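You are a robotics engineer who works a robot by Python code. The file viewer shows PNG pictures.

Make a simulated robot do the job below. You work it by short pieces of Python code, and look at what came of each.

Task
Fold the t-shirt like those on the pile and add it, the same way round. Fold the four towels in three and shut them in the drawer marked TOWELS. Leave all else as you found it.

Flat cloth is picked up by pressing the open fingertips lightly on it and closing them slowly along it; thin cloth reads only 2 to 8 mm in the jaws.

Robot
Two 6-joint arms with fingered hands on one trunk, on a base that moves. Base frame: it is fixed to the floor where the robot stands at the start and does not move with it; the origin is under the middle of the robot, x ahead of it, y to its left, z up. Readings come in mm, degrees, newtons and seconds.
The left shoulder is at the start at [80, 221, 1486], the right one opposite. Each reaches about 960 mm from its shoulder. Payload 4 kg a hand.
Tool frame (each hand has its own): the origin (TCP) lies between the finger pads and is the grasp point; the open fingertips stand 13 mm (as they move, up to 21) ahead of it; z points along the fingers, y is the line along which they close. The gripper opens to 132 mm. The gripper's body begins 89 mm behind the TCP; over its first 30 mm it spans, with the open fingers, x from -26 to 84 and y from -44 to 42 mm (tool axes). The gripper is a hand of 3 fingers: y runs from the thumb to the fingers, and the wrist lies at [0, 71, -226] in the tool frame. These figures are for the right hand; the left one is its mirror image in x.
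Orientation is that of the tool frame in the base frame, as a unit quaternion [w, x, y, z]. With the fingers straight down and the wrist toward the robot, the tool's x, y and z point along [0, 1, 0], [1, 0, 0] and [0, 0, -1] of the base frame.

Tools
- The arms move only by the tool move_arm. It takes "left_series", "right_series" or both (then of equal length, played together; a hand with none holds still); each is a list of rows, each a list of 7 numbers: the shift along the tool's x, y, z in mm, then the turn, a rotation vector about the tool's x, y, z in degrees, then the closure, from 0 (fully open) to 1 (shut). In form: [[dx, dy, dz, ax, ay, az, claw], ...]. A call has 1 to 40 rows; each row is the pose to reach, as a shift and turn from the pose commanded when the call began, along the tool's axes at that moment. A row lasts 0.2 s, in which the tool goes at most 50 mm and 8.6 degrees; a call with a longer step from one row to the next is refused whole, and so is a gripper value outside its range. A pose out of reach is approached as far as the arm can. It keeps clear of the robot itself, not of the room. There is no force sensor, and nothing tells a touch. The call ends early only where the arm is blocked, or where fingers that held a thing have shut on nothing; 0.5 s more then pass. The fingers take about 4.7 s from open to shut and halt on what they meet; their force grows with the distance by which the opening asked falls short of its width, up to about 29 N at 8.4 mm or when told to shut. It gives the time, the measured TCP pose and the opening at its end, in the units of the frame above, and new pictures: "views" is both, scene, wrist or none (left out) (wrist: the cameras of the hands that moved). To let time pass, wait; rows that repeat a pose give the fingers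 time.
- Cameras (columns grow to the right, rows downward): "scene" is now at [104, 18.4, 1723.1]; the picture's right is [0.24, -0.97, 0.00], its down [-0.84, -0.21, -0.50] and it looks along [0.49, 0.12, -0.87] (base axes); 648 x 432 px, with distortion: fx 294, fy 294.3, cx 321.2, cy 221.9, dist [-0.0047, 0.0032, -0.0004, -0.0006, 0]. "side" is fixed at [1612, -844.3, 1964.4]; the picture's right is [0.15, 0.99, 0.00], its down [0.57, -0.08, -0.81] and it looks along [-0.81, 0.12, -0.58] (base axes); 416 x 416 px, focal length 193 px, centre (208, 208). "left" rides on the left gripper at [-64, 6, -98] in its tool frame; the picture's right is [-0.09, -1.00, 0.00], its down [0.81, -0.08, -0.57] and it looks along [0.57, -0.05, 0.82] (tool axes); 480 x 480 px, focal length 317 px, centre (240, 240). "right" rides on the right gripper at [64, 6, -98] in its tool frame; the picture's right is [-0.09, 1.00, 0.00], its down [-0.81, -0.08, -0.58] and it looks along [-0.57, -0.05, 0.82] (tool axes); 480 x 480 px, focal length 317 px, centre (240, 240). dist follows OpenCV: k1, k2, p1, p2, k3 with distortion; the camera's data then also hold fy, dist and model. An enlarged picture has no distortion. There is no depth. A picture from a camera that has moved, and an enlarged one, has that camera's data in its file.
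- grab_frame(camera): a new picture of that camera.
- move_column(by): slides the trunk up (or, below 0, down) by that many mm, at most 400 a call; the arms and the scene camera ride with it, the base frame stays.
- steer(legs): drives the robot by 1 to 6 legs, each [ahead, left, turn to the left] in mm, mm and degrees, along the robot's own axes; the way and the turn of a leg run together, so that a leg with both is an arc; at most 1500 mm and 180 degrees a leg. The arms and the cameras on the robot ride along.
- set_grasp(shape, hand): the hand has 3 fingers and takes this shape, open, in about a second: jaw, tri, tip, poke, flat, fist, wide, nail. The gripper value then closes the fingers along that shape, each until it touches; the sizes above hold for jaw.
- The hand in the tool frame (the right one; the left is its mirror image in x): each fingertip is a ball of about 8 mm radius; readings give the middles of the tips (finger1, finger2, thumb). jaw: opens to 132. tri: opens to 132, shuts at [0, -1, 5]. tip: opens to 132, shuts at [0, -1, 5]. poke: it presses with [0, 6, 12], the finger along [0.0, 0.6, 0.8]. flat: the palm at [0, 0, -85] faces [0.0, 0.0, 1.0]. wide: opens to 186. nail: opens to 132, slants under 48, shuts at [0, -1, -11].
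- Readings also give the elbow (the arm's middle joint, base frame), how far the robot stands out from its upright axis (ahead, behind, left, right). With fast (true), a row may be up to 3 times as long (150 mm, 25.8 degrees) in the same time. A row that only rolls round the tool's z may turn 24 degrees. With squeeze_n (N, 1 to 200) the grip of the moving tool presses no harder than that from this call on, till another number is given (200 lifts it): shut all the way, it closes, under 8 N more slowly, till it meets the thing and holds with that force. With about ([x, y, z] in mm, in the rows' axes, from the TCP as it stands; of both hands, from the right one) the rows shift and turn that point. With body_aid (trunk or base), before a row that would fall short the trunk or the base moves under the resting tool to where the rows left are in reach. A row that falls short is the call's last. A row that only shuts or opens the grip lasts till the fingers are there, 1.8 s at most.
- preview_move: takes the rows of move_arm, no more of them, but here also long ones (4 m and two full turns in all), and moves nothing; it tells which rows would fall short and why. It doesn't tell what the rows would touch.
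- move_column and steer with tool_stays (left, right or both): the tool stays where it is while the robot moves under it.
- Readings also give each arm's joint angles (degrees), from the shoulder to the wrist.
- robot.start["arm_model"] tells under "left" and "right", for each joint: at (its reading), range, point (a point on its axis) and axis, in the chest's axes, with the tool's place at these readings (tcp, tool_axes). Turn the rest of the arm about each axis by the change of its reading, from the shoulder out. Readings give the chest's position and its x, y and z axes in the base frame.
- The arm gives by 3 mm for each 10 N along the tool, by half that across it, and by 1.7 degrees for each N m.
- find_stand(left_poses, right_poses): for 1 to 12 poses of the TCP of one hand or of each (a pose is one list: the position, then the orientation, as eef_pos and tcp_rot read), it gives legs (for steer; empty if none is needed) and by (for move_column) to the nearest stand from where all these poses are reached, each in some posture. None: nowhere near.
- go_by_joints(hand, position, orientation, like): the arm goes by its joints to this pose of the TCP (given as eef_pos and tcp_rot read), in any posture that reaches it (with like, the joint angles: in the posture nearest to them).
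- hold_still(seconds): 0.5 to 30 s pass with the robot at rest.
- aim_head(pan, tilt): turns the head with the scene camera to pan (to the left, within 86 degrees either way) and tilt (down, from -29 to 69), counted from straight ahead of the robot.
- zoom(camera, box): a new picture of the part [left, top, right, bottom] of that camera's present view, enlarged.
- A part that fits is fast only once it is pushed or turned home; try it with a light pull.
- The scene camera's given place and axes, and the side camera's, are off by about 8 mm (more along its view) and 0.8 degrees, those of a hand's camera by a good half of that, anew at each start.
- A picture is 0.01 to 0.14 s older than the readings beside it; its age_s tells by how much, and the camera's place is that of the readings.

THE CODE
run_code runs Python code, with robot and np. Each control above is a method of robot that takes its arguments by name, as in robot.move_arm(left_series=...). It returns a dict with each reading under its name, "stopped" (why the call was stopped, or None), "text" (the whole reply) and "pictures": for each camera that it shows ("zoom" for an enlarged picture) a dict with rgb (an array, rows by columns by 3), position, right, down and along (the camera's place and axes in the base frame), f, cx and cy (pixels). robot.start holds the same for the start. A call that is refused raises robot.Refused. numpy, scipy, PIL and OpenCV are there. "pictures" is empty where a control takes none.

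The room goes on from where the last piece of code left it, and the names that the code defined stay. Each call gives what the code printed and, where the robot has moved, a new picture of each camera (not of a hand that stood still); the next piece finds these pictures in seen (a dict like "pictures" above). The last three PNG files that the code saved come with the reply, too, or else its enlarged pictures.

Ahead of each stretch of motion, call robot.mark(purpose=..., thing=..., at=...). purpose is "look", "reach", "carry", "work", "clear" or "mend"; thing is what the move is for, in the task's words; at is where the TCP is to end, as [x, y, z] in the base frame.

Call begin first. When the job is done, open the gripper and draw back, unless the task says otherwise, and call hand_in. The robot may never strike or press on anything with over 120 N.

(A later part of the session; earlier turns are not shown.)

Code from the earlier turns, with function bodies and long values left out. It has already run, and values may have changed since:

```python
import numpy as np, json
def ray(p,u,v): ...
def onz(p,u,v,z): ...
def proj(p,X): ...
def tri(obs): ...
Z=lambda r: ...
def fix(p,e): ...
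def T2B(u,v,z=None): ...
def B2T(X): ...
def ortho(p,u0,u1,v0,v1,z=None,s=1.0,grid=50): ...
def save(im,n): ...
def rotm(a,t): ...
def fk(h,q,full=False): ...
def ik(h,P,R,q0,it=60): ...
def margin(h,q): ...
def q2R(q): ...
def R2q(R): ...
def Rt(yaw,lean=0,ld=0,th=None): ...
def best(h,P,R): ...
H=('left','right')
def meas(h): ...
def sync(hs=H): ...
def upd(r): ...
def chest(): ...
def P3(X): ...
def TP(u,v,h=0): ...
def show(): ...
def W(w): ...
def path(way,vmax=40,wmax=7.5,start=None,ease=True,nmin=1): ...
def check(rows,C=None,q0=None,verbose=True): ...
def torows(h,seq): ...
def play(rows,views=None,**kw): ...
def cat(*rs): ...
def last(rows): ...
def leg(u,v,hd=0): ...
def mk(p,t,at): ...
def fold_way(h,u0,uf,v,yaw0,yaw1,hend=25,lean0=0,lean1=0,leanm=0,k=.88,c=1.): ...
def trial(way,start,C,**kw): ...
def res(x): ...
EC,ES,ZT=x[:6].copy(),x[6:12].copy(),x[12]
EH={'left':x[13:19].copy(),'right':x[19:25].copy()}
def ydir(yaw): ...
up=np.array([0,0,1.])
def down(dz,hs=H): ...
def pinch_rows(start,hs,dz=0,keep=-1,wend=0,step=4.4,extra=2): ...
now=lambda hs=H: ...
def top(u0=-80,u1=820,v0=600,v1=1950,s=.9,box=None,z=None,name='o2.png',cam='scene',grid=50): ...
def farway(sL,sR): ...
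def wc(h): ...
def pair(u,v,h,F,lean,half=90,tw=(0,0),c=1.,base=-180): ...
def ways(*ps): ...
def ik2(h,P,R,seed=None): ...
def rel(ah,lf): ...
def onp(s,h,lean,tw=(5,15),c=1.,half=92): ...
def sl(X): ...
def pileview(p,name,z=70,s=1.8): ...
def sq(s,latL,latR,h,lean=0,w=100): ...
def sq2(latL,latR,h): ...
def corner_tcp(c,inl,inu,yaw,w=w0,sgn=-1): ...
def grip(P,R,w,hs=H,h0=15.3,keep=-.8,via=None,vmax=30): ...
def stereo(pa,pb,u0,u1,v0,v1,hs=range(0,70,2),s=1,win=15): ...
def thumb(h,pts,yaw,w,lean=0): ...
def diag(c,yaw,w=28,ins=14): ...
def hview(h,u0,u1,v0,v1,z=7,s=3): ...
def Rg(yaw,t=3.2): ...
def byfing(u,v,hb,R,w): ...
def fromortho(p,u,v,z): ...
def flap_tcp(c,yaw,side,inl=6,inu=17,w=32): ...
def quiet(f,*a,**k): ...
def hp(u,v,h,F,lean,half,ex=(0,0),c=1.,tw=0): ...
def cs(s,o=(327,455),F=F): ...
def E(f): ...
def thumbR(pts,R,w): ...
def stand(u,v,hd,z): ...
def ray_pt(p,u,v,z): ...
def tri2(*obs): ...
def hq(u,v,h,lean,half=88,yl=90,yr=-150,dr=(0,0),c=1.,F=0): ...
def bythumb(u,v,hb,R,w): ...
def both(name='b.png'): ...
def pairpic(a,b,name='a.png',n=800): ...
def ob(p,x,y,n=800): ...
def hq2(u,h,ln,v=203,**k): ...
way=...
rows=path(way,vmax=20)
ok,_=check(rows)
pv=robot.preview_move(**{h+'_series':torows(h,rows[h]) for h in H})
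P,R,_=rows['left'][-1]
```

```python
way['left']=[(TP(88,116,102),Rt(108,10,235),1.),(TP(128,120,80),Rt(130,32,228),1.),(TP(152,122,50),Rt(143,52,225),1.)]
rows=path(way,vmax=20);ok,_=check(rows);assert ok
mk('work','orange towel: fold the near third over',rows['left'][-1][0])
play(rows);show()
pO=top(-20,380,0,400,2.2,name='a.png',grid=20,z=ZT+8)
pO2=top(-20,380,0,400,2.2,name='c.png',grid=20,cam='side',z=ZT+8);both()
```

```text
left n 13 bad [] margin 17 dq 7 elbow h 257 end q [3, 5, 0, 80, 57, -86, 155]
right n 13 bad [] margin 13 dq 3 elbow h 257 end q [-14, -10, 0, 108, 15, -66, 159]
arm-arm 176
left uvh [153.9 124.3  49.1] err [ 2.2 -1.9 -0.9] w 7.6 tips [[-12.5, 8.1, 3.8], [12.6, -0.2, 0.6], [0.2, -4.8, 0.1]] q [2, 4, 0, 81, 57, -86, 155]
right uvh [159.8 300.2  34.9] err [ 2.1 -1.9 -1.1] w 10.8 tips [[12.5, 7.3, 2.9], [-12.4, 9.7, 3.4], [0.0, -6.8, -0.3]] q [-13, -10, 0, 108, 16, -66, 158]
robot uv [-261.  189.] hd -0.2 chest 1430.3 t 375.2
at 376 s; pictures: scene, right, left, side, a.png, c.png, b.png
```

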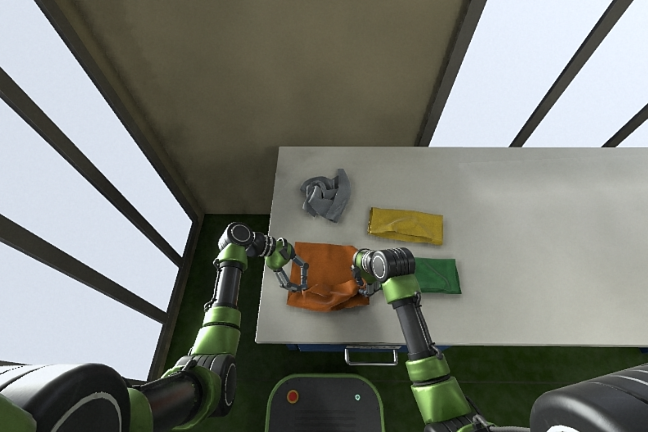

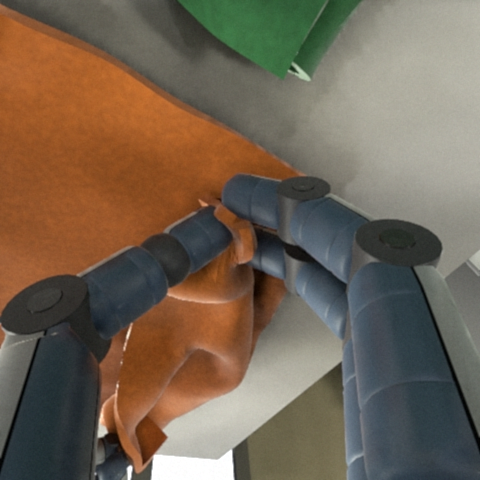

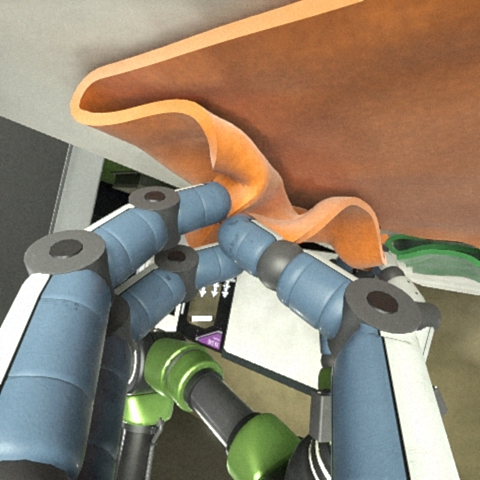

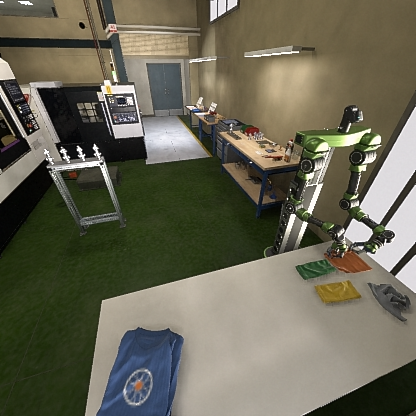

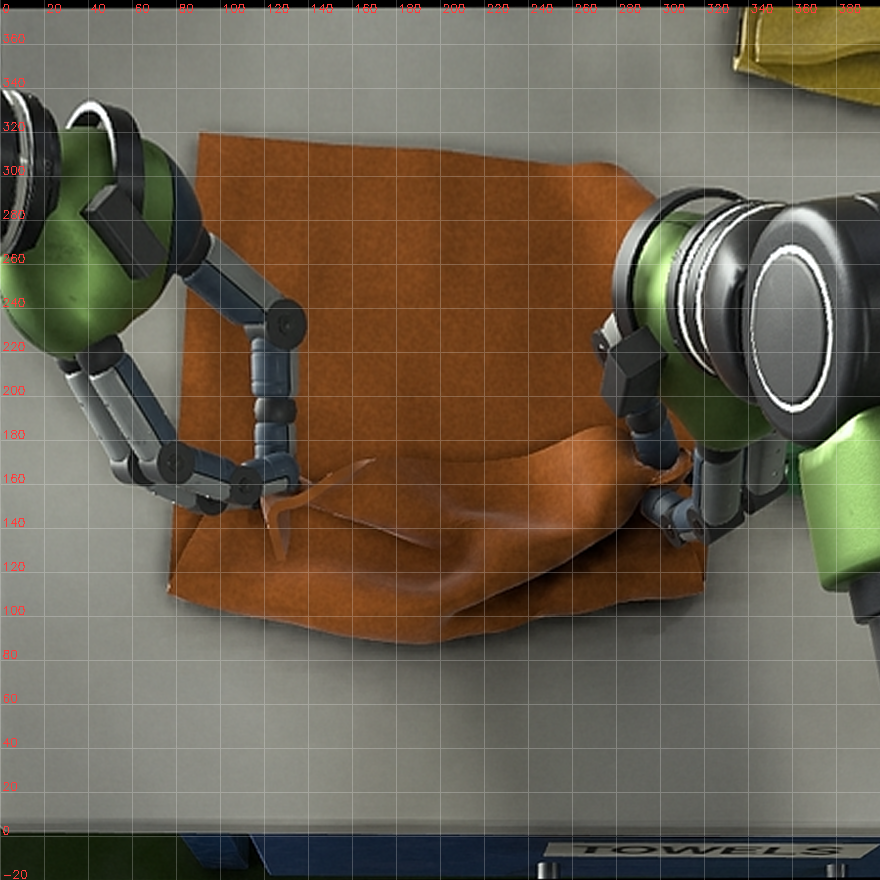

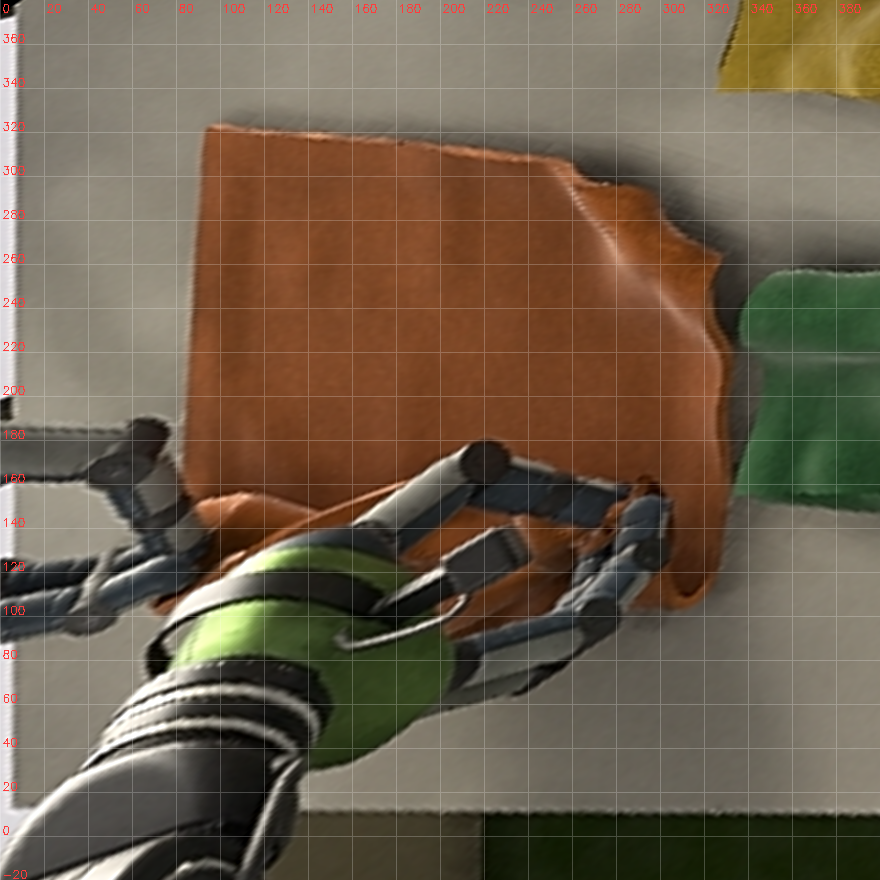

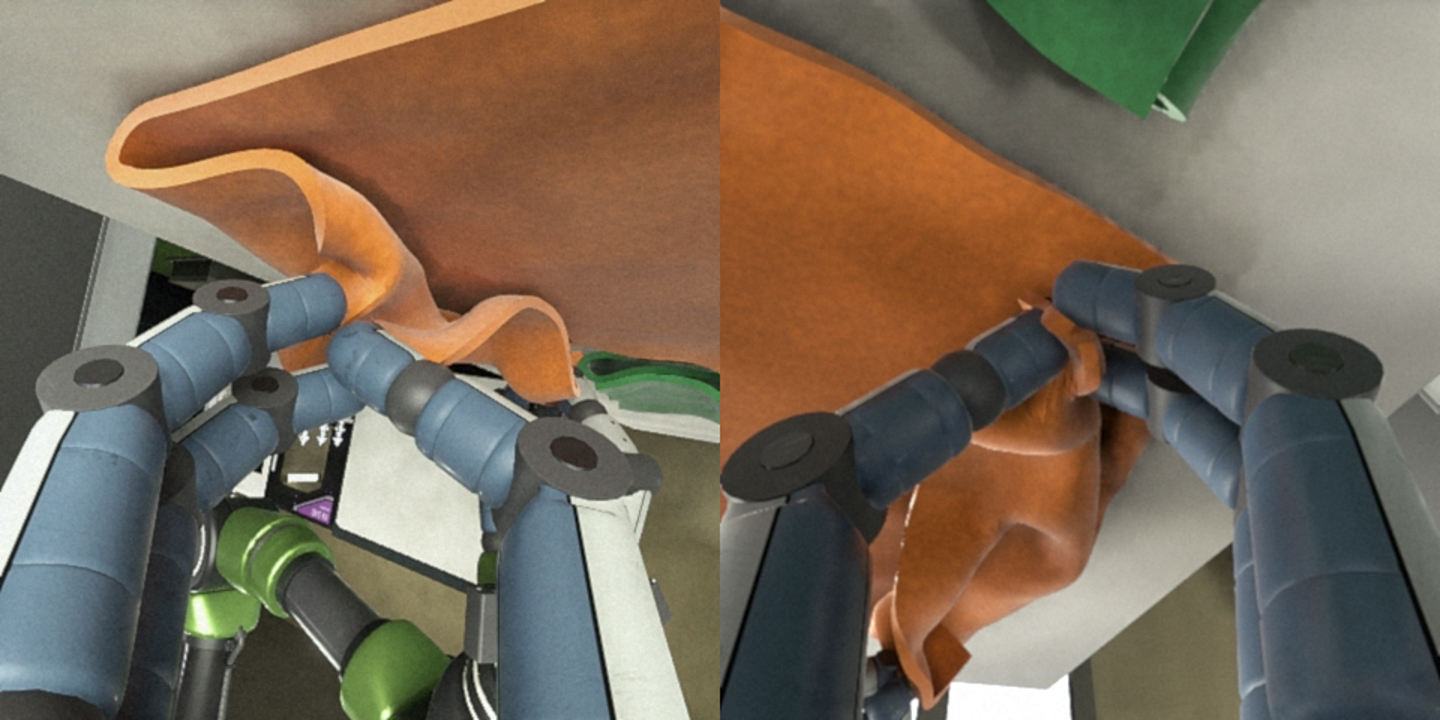

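```python
RL=Rt(143,52,225);RR=Rt(-146,6,180)
way={'left':[(TP(135,118,62),RL,1.),(TP(108,114,62),RL,1.),(TP(120,114,48),RL,1.)],
     'right':[(TP(135,297,55),RR,1.),(TP(98,295,54),RR,1.),(TP(112,296,34),RR,1.)]}
rows=path(way,vmax=14);ok,_=check(rows);assert ok
play(rows);show()
pO=top(-20,380,0,400,2.2,name='a.png',grid=20,z=ZT+8)
pO2=top(-20,380,0,400,2.2,name='c.png',grid=20,cam='side',z=ZT+8);both()
```

```text
left n 9 bad [] margin 15 dq 2 elbow h 257 end q [4, 0, 0, 86, 57, -88, 155]
right n 9 bad [] margin 9 dq 2 elbow h 257 end q [-17, -17, 0, 113, 14, -64, 161]
arm-arm 177
left uvh [121.5 116.1  47.4] err [ 1.8 -1.8 -0.6] w 5.4 tips [[-12.6, 8.9, 4.2], [12.6, -0.2, 0.6], [0.2, -1.4, 0.4]] q [4, 0, 0, 86, 57, -87, 155]
right uvh [113.5 298.1  33. ] err [ 1.8 -1.9 -1. ] w 10.8 tips [[12.5, 7.3, 2.9], [-12.4, 9.7, 3.4], [0.0, -6.8, -0.3]] q [-16, -17, 0, 114, 14, -64, 161]
robot uv [-261.  189.] hd -0.2 chest 1430.3 t 380.9
at 382 s; pictures: scene, right, left, side, a.png, c.png, b.png
```

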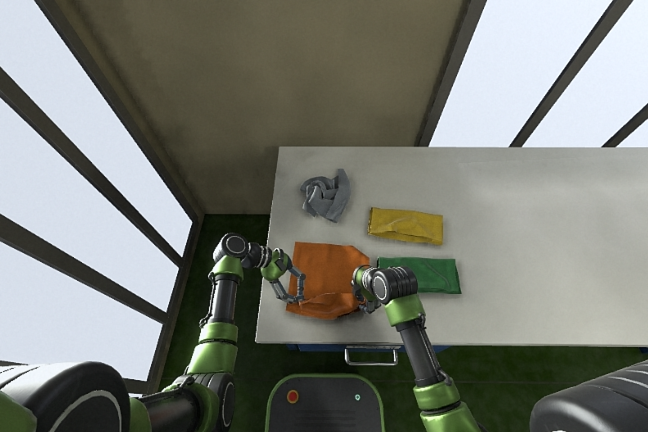

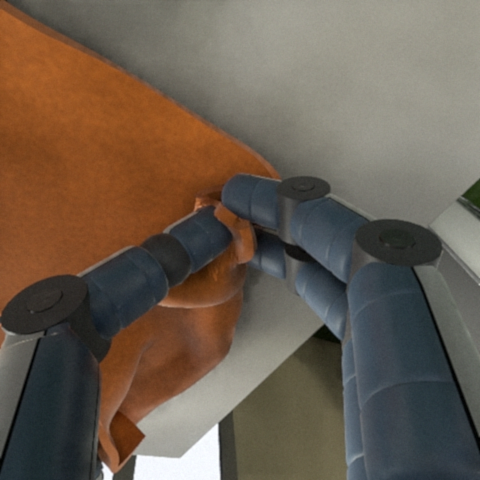

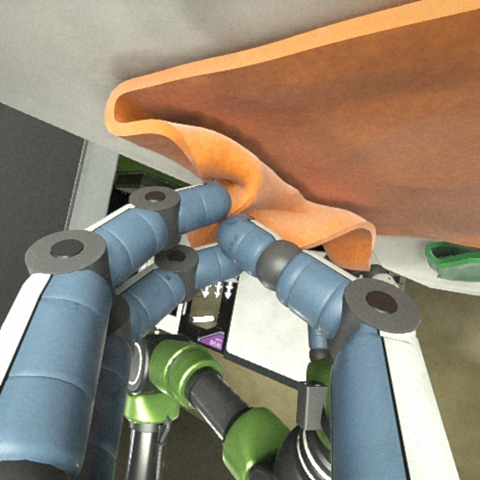

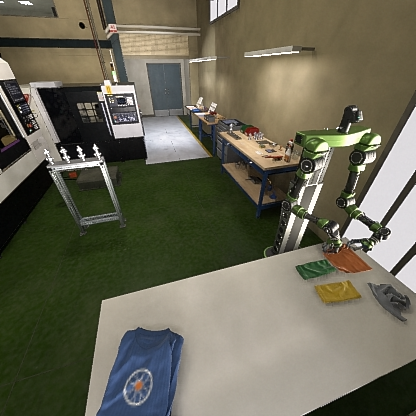

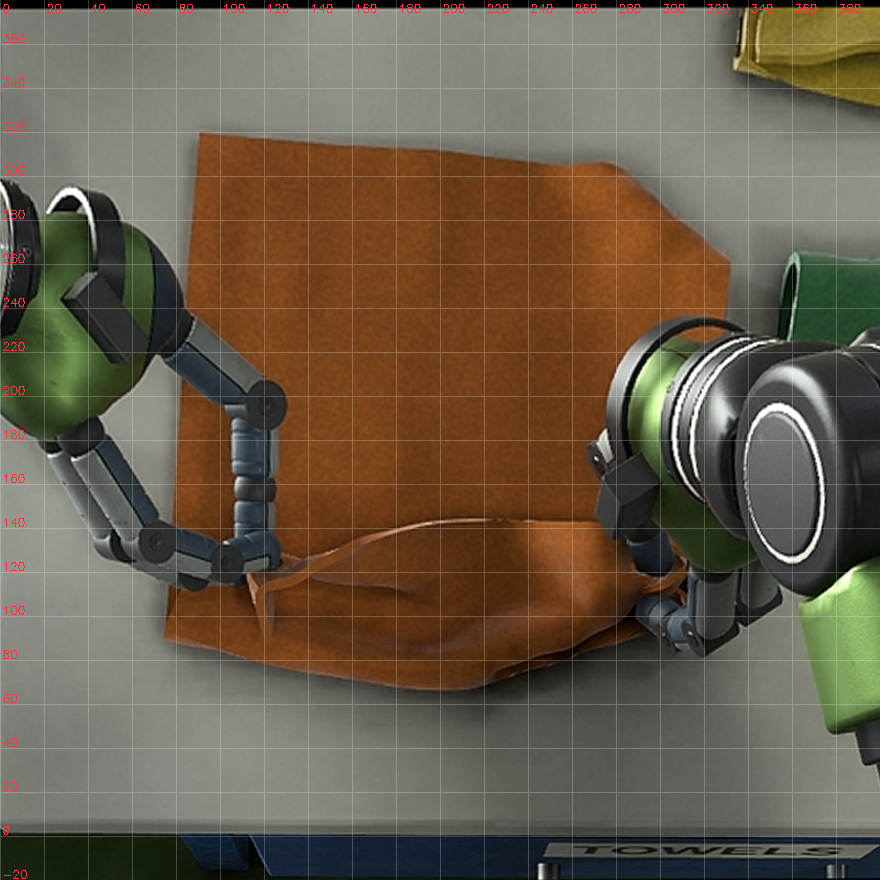

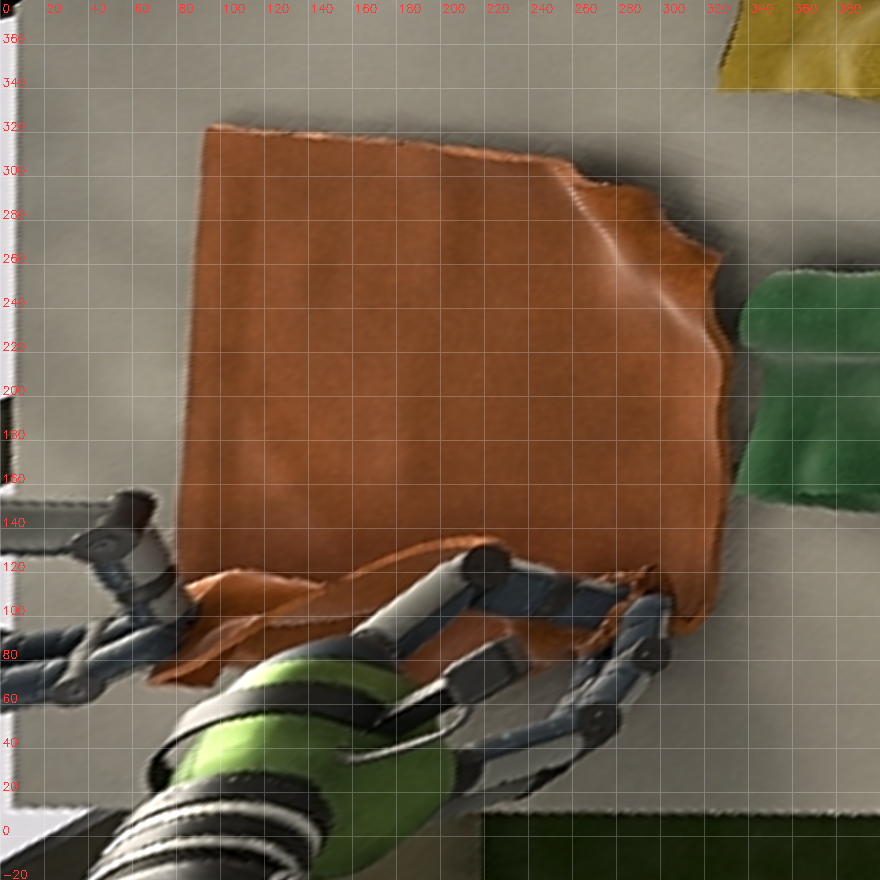

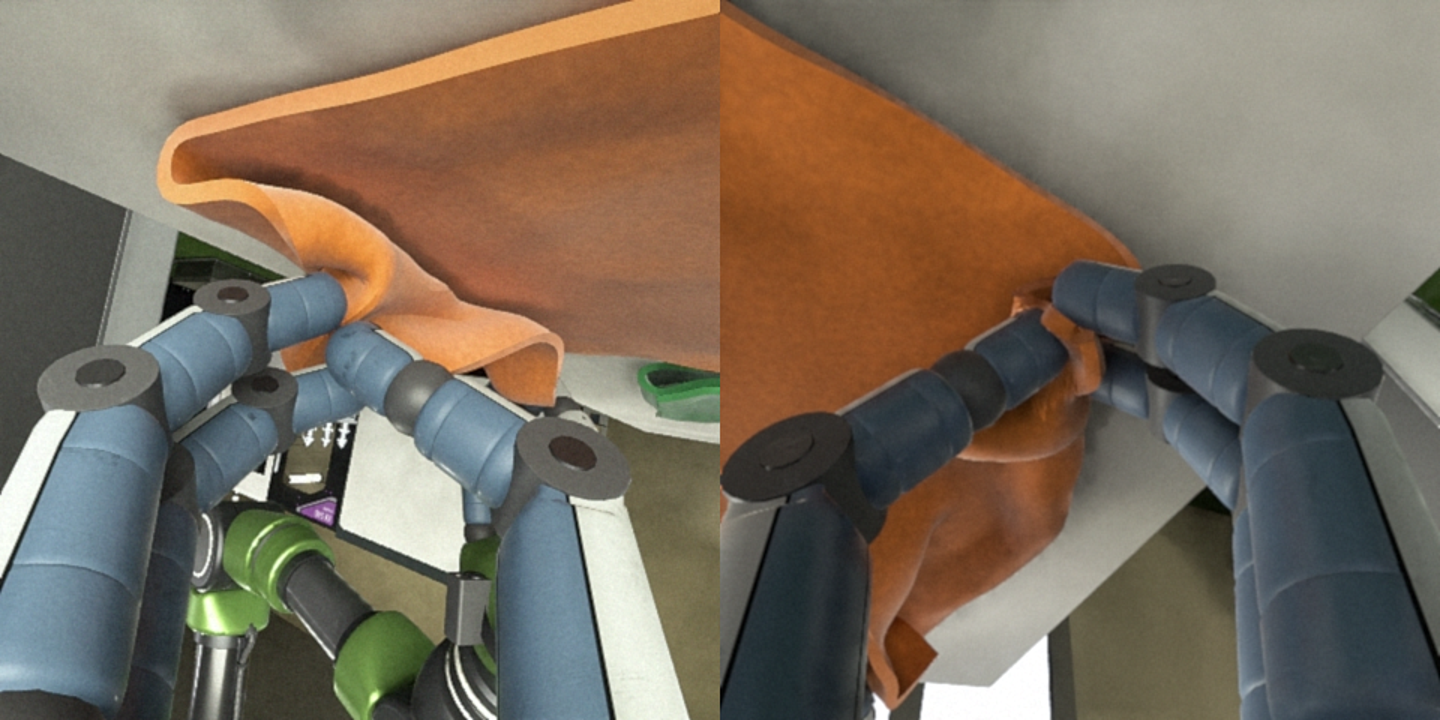

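```python
yl=RL[:,1];yr=RR[:,1]
way={'left':[(TP(136,112,52),RL,1.),(TP(140,106,54)+yl*3,RL,W(24)),(TP(165,80,72),RL,W(40)),(TP(190,55,120),Rt(120,25,225),W(40))],
     'right':[(TP(130,298,48),RR,1.),(TP(136,298,50)-yr*6,RR,W(26)),(TP(150,304,78)-yr*8,RR,W(42)),(TP(175,335,125),Rt(-128,0,0),W(42))]}
rows=path(way,vmax=22);ok,_=check(rows);assert ok
mk('clear','orange towel',rows['left'][-1][0])
play(rows);show()
pO=top(-20,380,0,400,2.2,name='a.png',grid=20,z=ZT+8)
pO2=top(-20,380,0,400,2.2,name='c.png',grid=20,cam='side',z=ZT+8);both()
```

```text
left n 16 bad [] margin 17 dq 4 elbow h 259 end q [6, 4, 0, 101, 52, -98, 135]
right n 16 bad [] margin 11 dq 5 elbow h 257 end q [-4, -8, 0, 120, 29, -84, 136]
arm-arm 183
left uvh [191.8  57.5 119.7] err [ 2.2 -2.2 -0.3] w 39.2 tips [[-11.5, 27.7, 5.0], [12.2, 27.8, 4.8], [0.5, -28.7, 4.6]] q [6, 4, 0, 102, 52, -98, 135]
right uvh [177.  337.5 123.4] err [ 2.3 -2.2 -1.6] w 40.7 tips [[12.0, 29.3, 4.9], [-12.8, 28.1, 5.1], [0.2, -30.0, 5.0]] q [-3, -8, 0, 120, 29, -84, 136]
robot uv [-261.  189.] hd -0.2 chest 1430.3 t 385.4
at 385 s; pictures: scene, right, left, side, a.png, c.png, b.png
```

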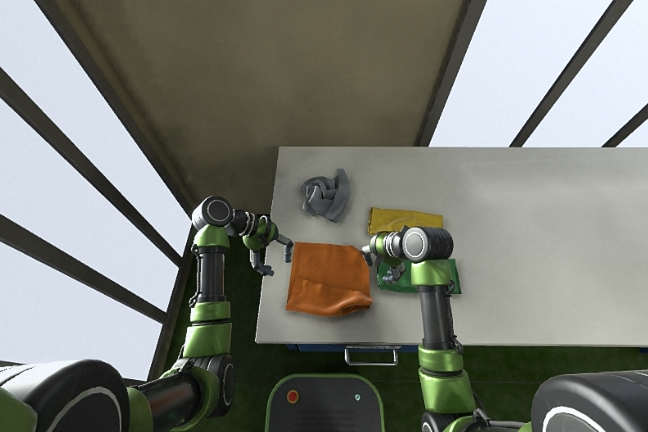

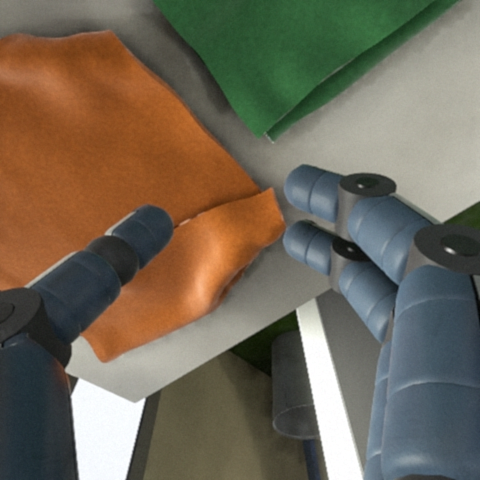

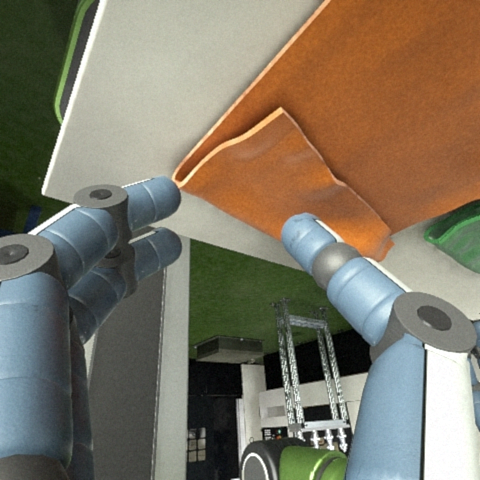

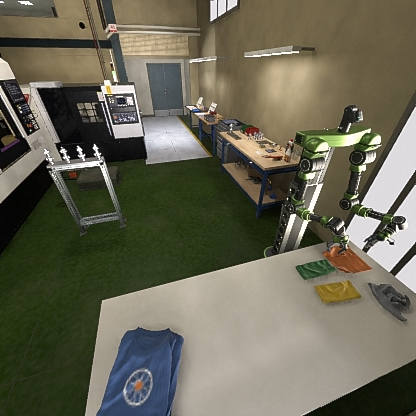

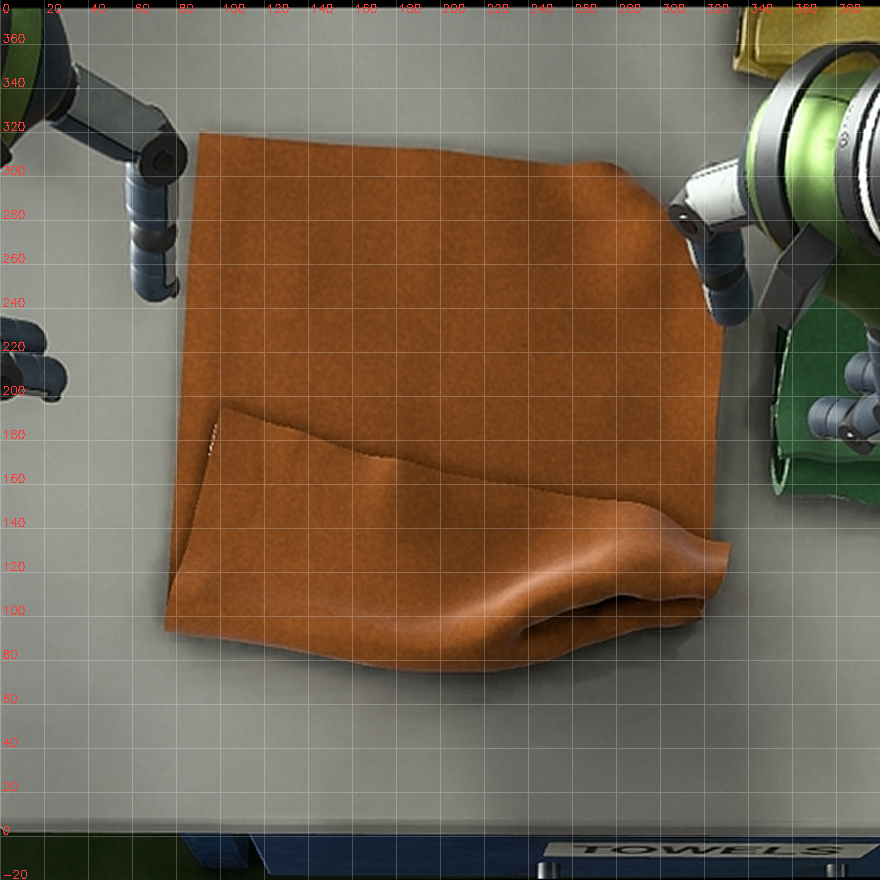

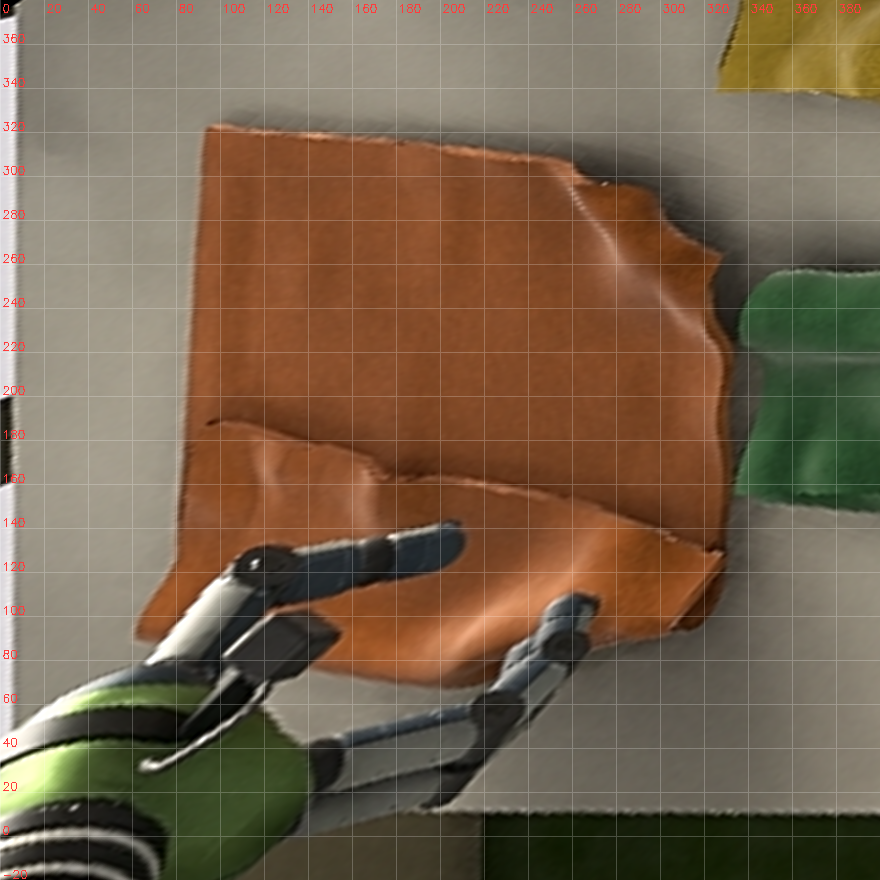

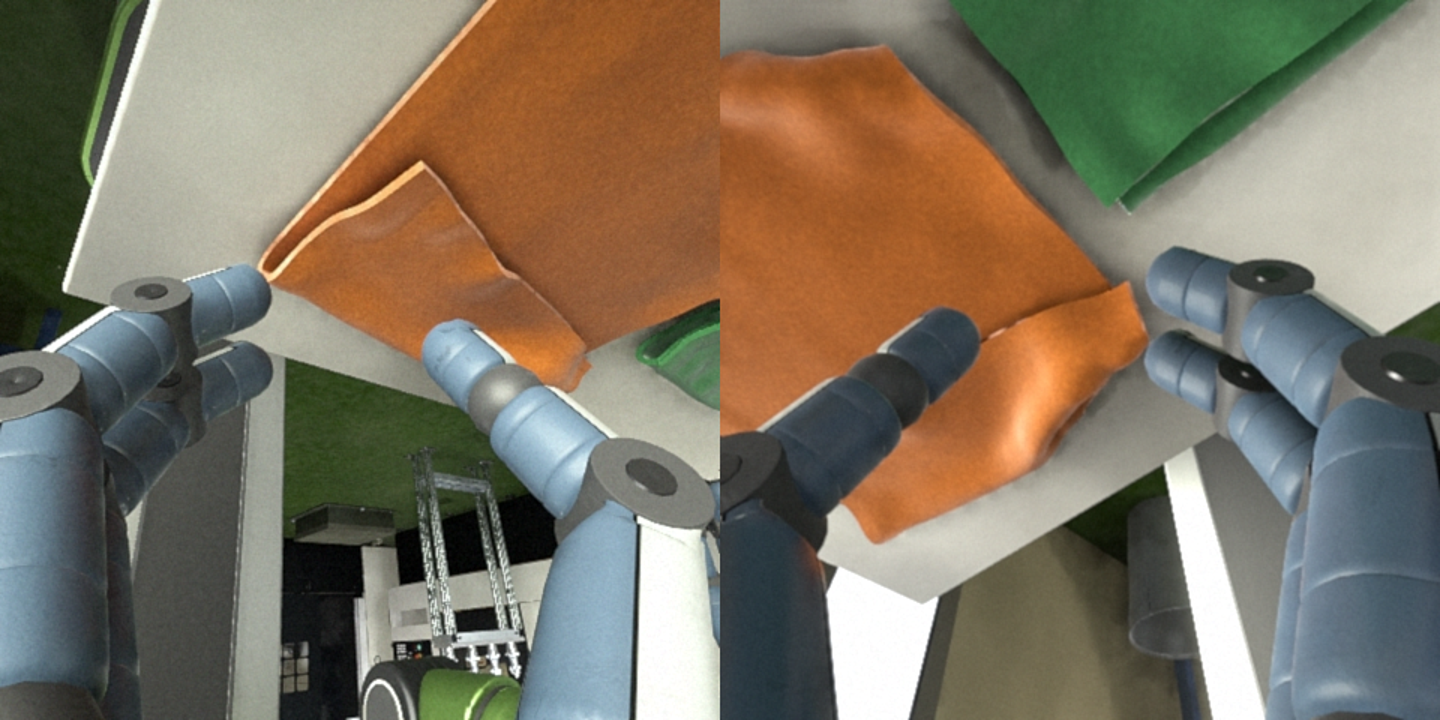

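```python
zl=fix(Z(robot.zoom(camera='left',box=[300,160,420,280])),EH['left'])
zs=fix(Z(robot.zoom(camera='side',box=[322,240,362,280])),ES)
zr=fix(Z(robot.zoom(camera='right',box=[130,150,330,350])),EH['right'])
zc=fix(Z(robot.zoom(camera='scene',box=[310,270,400,330])),EC)
pairpic(zl,zs,'a.png');pairpic(zr,zc,'b.png')
```

```text
at 385 s; pictures: a.png, b.png
```

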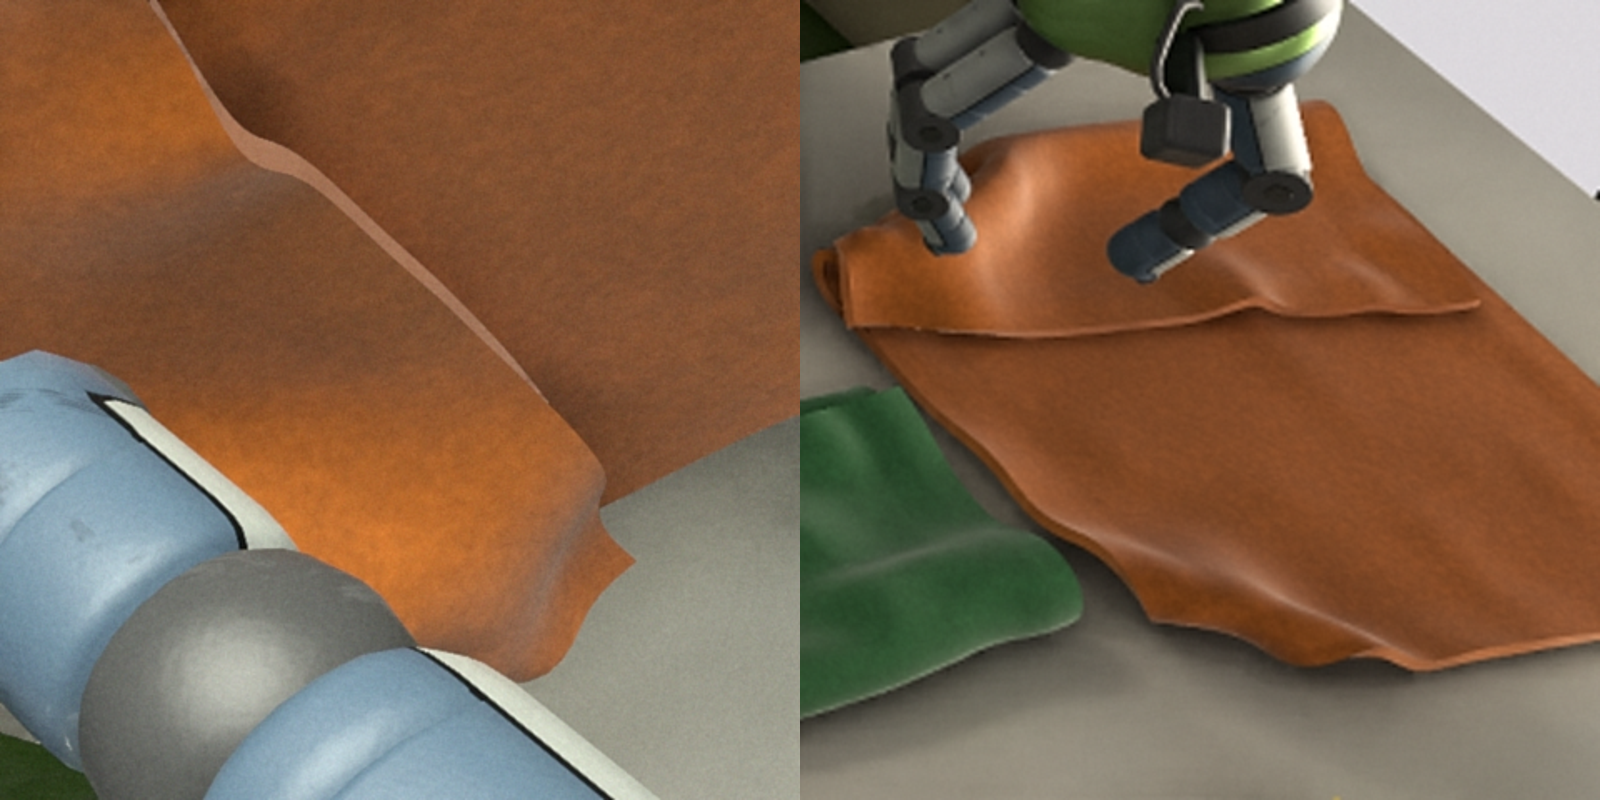

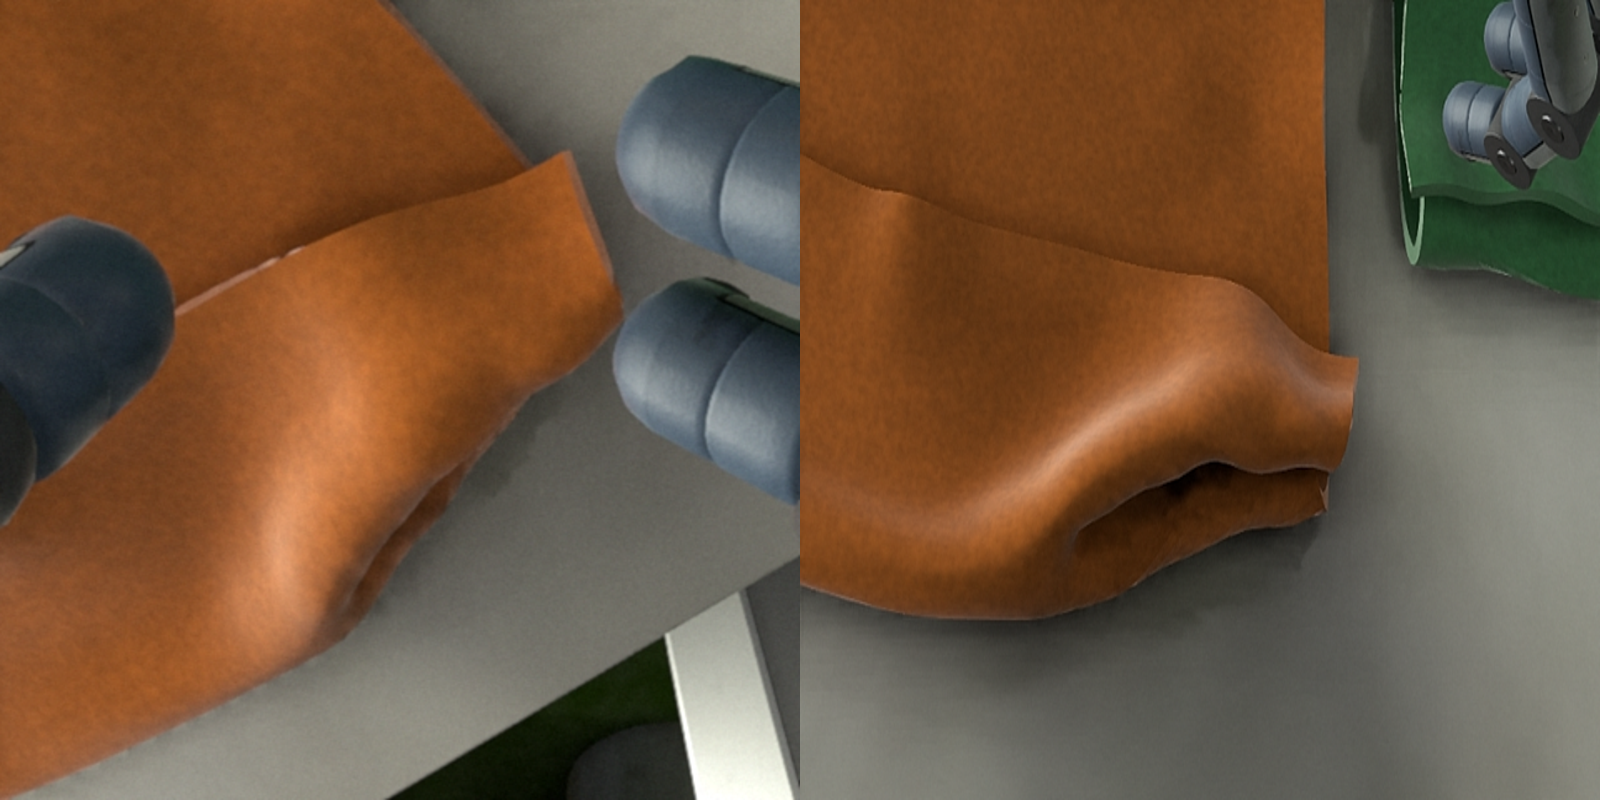

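```python
print('corner',tri2(ob(zc,557,357),ob(zl,636,560),ob(zr,569,151),ob(zs,48,327)))
print('crest',tri2(ob(zc,440,285),ob(zl,604,472)))
print('upper nose',tri2(ob(zc,537,468),ob(zr,623,305),ob(zs,38,240)))
print('lower nose',tri2(ob(zc,527,510),ob(zs,14,262)))
for x,y in [(350,266),(400,274),(440,285),(480,318),(520,350)]:
    o,d=ray(*ob(zc,x,y));out=[]
    for hh in range(8,50,2):
        X=o+d*(ZT+hh-o[2])/d[2];q=proj(zr,[X])[0]*800/480
        ye=np.interp(q[0],[178,300,400,480,569],[305,246,208,186,151]);out.append((abs(q[1]-ye),hh,P3(X).round(0)))
    print((x,y),min(out,key=lambda a:a[0]))
pr=wc('right')
print('dog-ear right end',tri2(ray_pt(pO,261,332,8),ob(zs,352,621),(pr,110,30)))
```

```text
corner (array([131. , 332.1,  12.8]), [0.9, 1.4, 2.0, 2.5])
crest (array([146.8, 293. ,  17.5]), [0.0, 0.0])
upper nose (array([104. , 320.3,  24.7]), [1.0, 2.0, 1.6])
lower nose (array([ 98.6, 319.5,   8.4]), [0.0, 0.0])
(350, 266) (np.float64(0.2831236166521762), 8, array([154., 264.,   8.]))
(400, 274) (np.float64(3.0163263696105673), 12, array([151., 280.,  12.]))
(440, 285) (np.float64(0.009134352465139273), 14, array([148., 293.,  14.]))
(480, 318) (np.float64(0.6931377695414085), 12, array([141., 307.,  12.]))
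(520, 350) (np.float64(0.6790362318548375), 10, array([134., 320.,  10.]))
dog-ear right end (array([264.7, 329.1,   9. ]), [4.8, 0.9, 4.0])
at 385 s; pictures: none, as the robot has not moved
```

```python
sync()
mk('mend','orange towel: draw the pleat out',TP(176,300,22))
RS=Rt(-105,9,-105)
r1=path({'right':thumbR([(148,286,60),(139,283,36),(139,283,18.6)],RS,22)},vmax=25)
r2=path({'right':thumbR([(177,287,18.6)],RS,22)},start=last(r1),vmax=8,ease=False)
r3=path({'right':thumbR([(178,287,40)],RS,22)+[(TP(250,305,85),Rt(-110,3,-110),W(28)),(TP(300,315,85),Rt(-115,0,0),W(30))]},start=last(r2),vmax=28)
rr=cat(r1,r2,r3);n=len(rr['right'])
GL=flap_tcp((321,91),85,1,inl=6,inu=17.5,w=34)
rl=path({'left':[(TP(250,80,95),Rt(100,12,225),W(36)),(GL+up*55,Rg(85),W(34))]},nmin=n)
rows={**rl,**rr};ok,_=check(rows);assert ok
play(rows);show()
pO=top(-20,380,0,400,2.2,name='a.png',grid=20,z=ZT+8)
pO2=top(-20,380,0,400,2.2,name='c.png',grid=20,cam='side',z=ZT+8);both()
```

```text
left n 21 bad [] margin 17 dq 2 elbow h 263 end q [-11, 18, 0, 78, 37, -91, 98]
right n 21 bad [] margin 27 dq 4 elbow h 256 end q [-4, 12, 0, 91, 34, -82, 121]
arm-arm 189
left uvh [300.7 121.1  55.5] err [-0.  -0.3  0.5] w 34.6 tips [[-11.7, 24.7, 5.7], [12.3, 24.7, 4.3], [0.0, -26.5, 4.1]] q [-11, 17, 0, 79, 37, -91, 98]
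right uvh [299.7 314.9  84.6] err [-0.3  0.1 -0.4] w 27.7 tips [[12.3, 22.8, 6.5], [-11.4, 22.4, 4.8], [-0.2, -24.2, 4.8]] q [-4, 11, 0, 92, 34, -82, 121]
robot uv [-261.  189.] hd -0.2 chest 1430.3 t 390.1
at 390 s; pictures: scene, right, left, side, a.png, c.png, b.png
```

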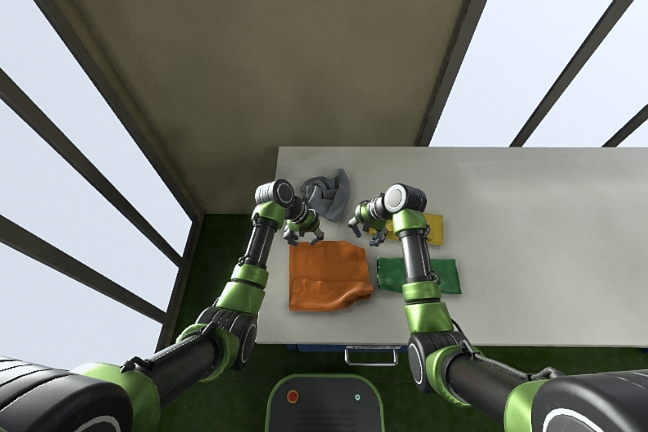

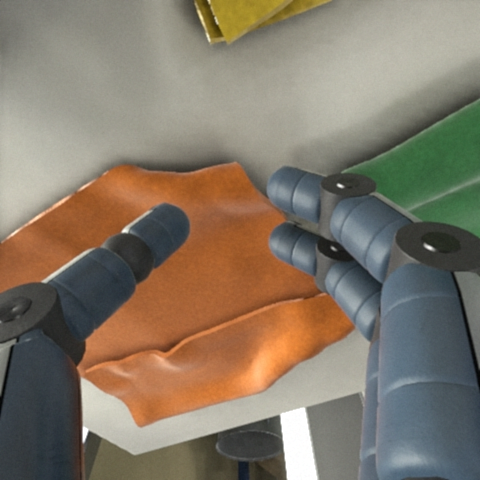

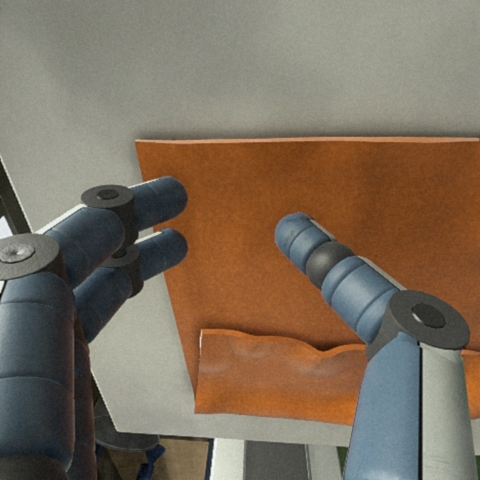

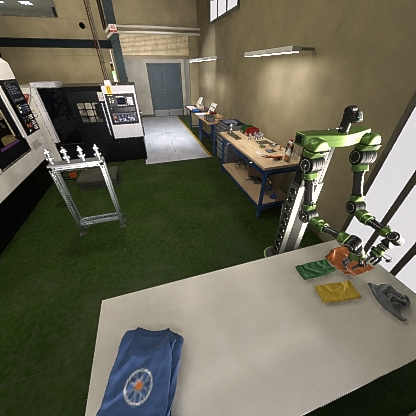

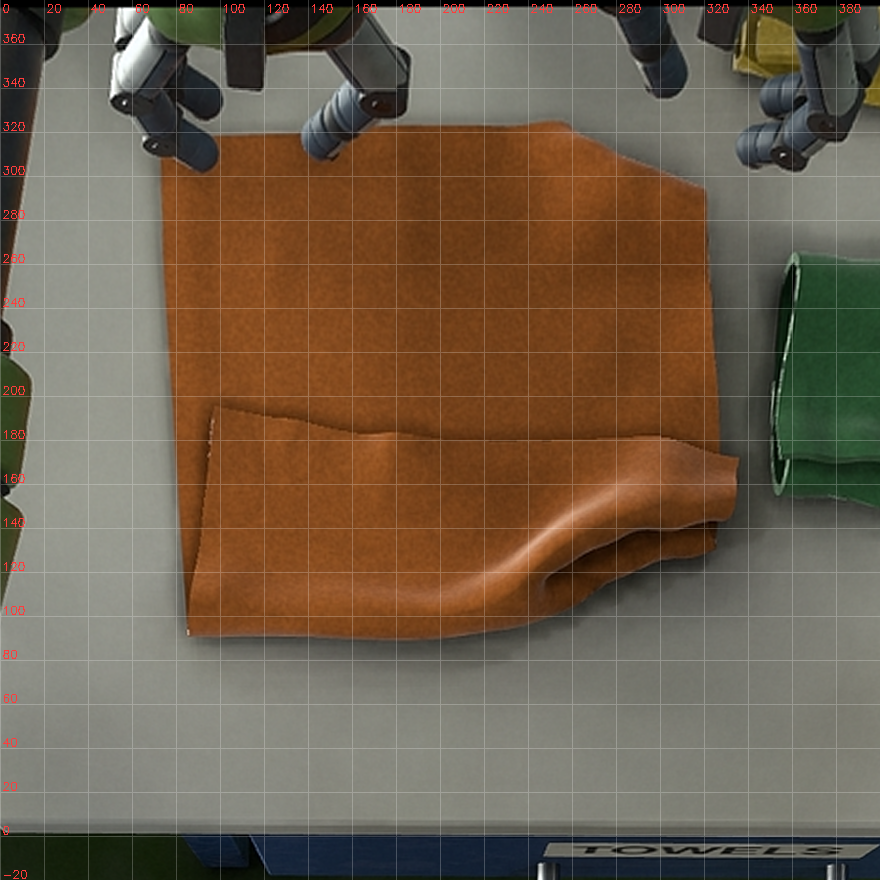

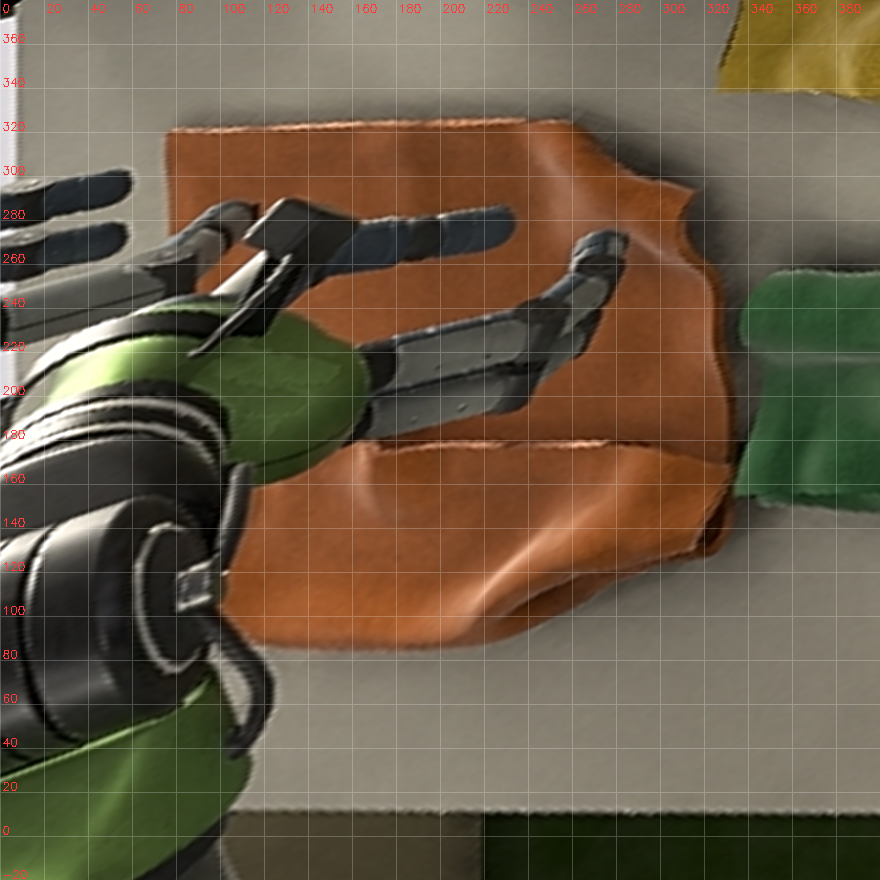

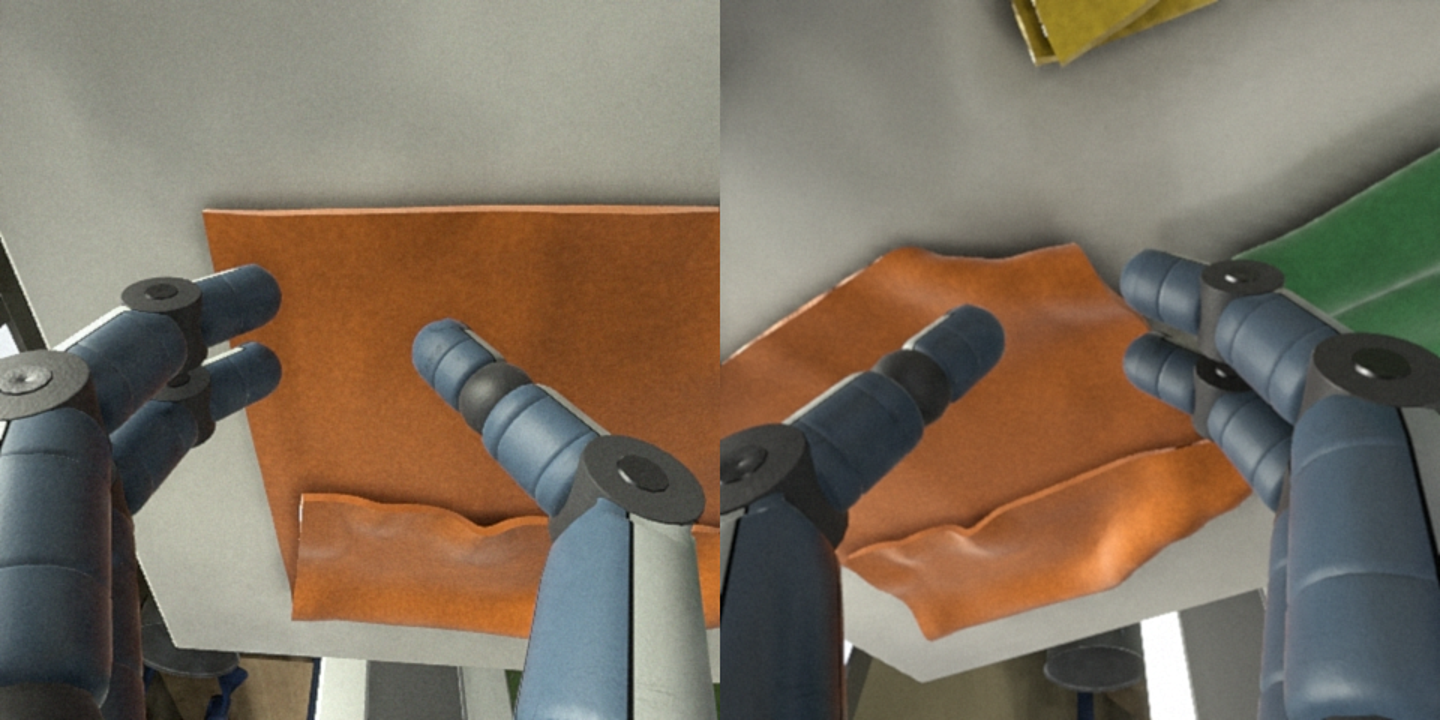

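```python
mk('mend','orange towel: free the tucked corner',TP(252,295,16))
RP=Rg(-88);GP=TP(253,323)-ydir(-88)*(6+(30+17)/2)
r1=path({'right':[(GP+up*42+ydir(0)*8,RP,W(30)),(GP+up*16.2,RP,W(30))]},vmax=24)
r2=cat(r1,pinch_rows(last(r1),['right'],keep=0,dz=-.6,extra=1))
P=last(r2)['right'][0]
r3=path({'right':[(P+up*42-ydir(0)*4,Rt(-88,14,0),1.)]},start=last(r2),vmax=16)
rows=cat(r2,r3);ok,_=check(rows);assert ok
play(rows);show()
pO=top(-20,380,0,400,2.2,name='a.png',grid=20,z=ZT+8)
pO2=top(-20,380,0,400,2.2,name='c.png',grid=20,cam='side',z=ZT+8)
```

```text
right n 20 bad [] margin 24 dq 6 elbow h 258 end q [-7, 0, 0, 100, 38, -83, 91]
left uvh [301.  120.8  55.4] err [0.2 0.  0.4] w 34.6 tips [[-11.7, 24.7, 5.7], [12.3, 24.7, 4.3], [0.0, -26.5, 4.1]] q [-11, 17, 0, 79, 37, -91, 98]
right uvh [247.7 294.   57.8] err [-0.2 -0.5  0.2] w 12.2 tips [[12.1, 8.7, 2.7], [-12.3, 8.4, 3.1], [0.3, -8.1, 0.2]] q [-8, 0, 0, 100, 38, -84, 91]
robot uv [-261.  189.] hd -0.2 chest 1430.3 t 395.2
at 395 s; pictures: scene, right, side, a.png, c.png
```

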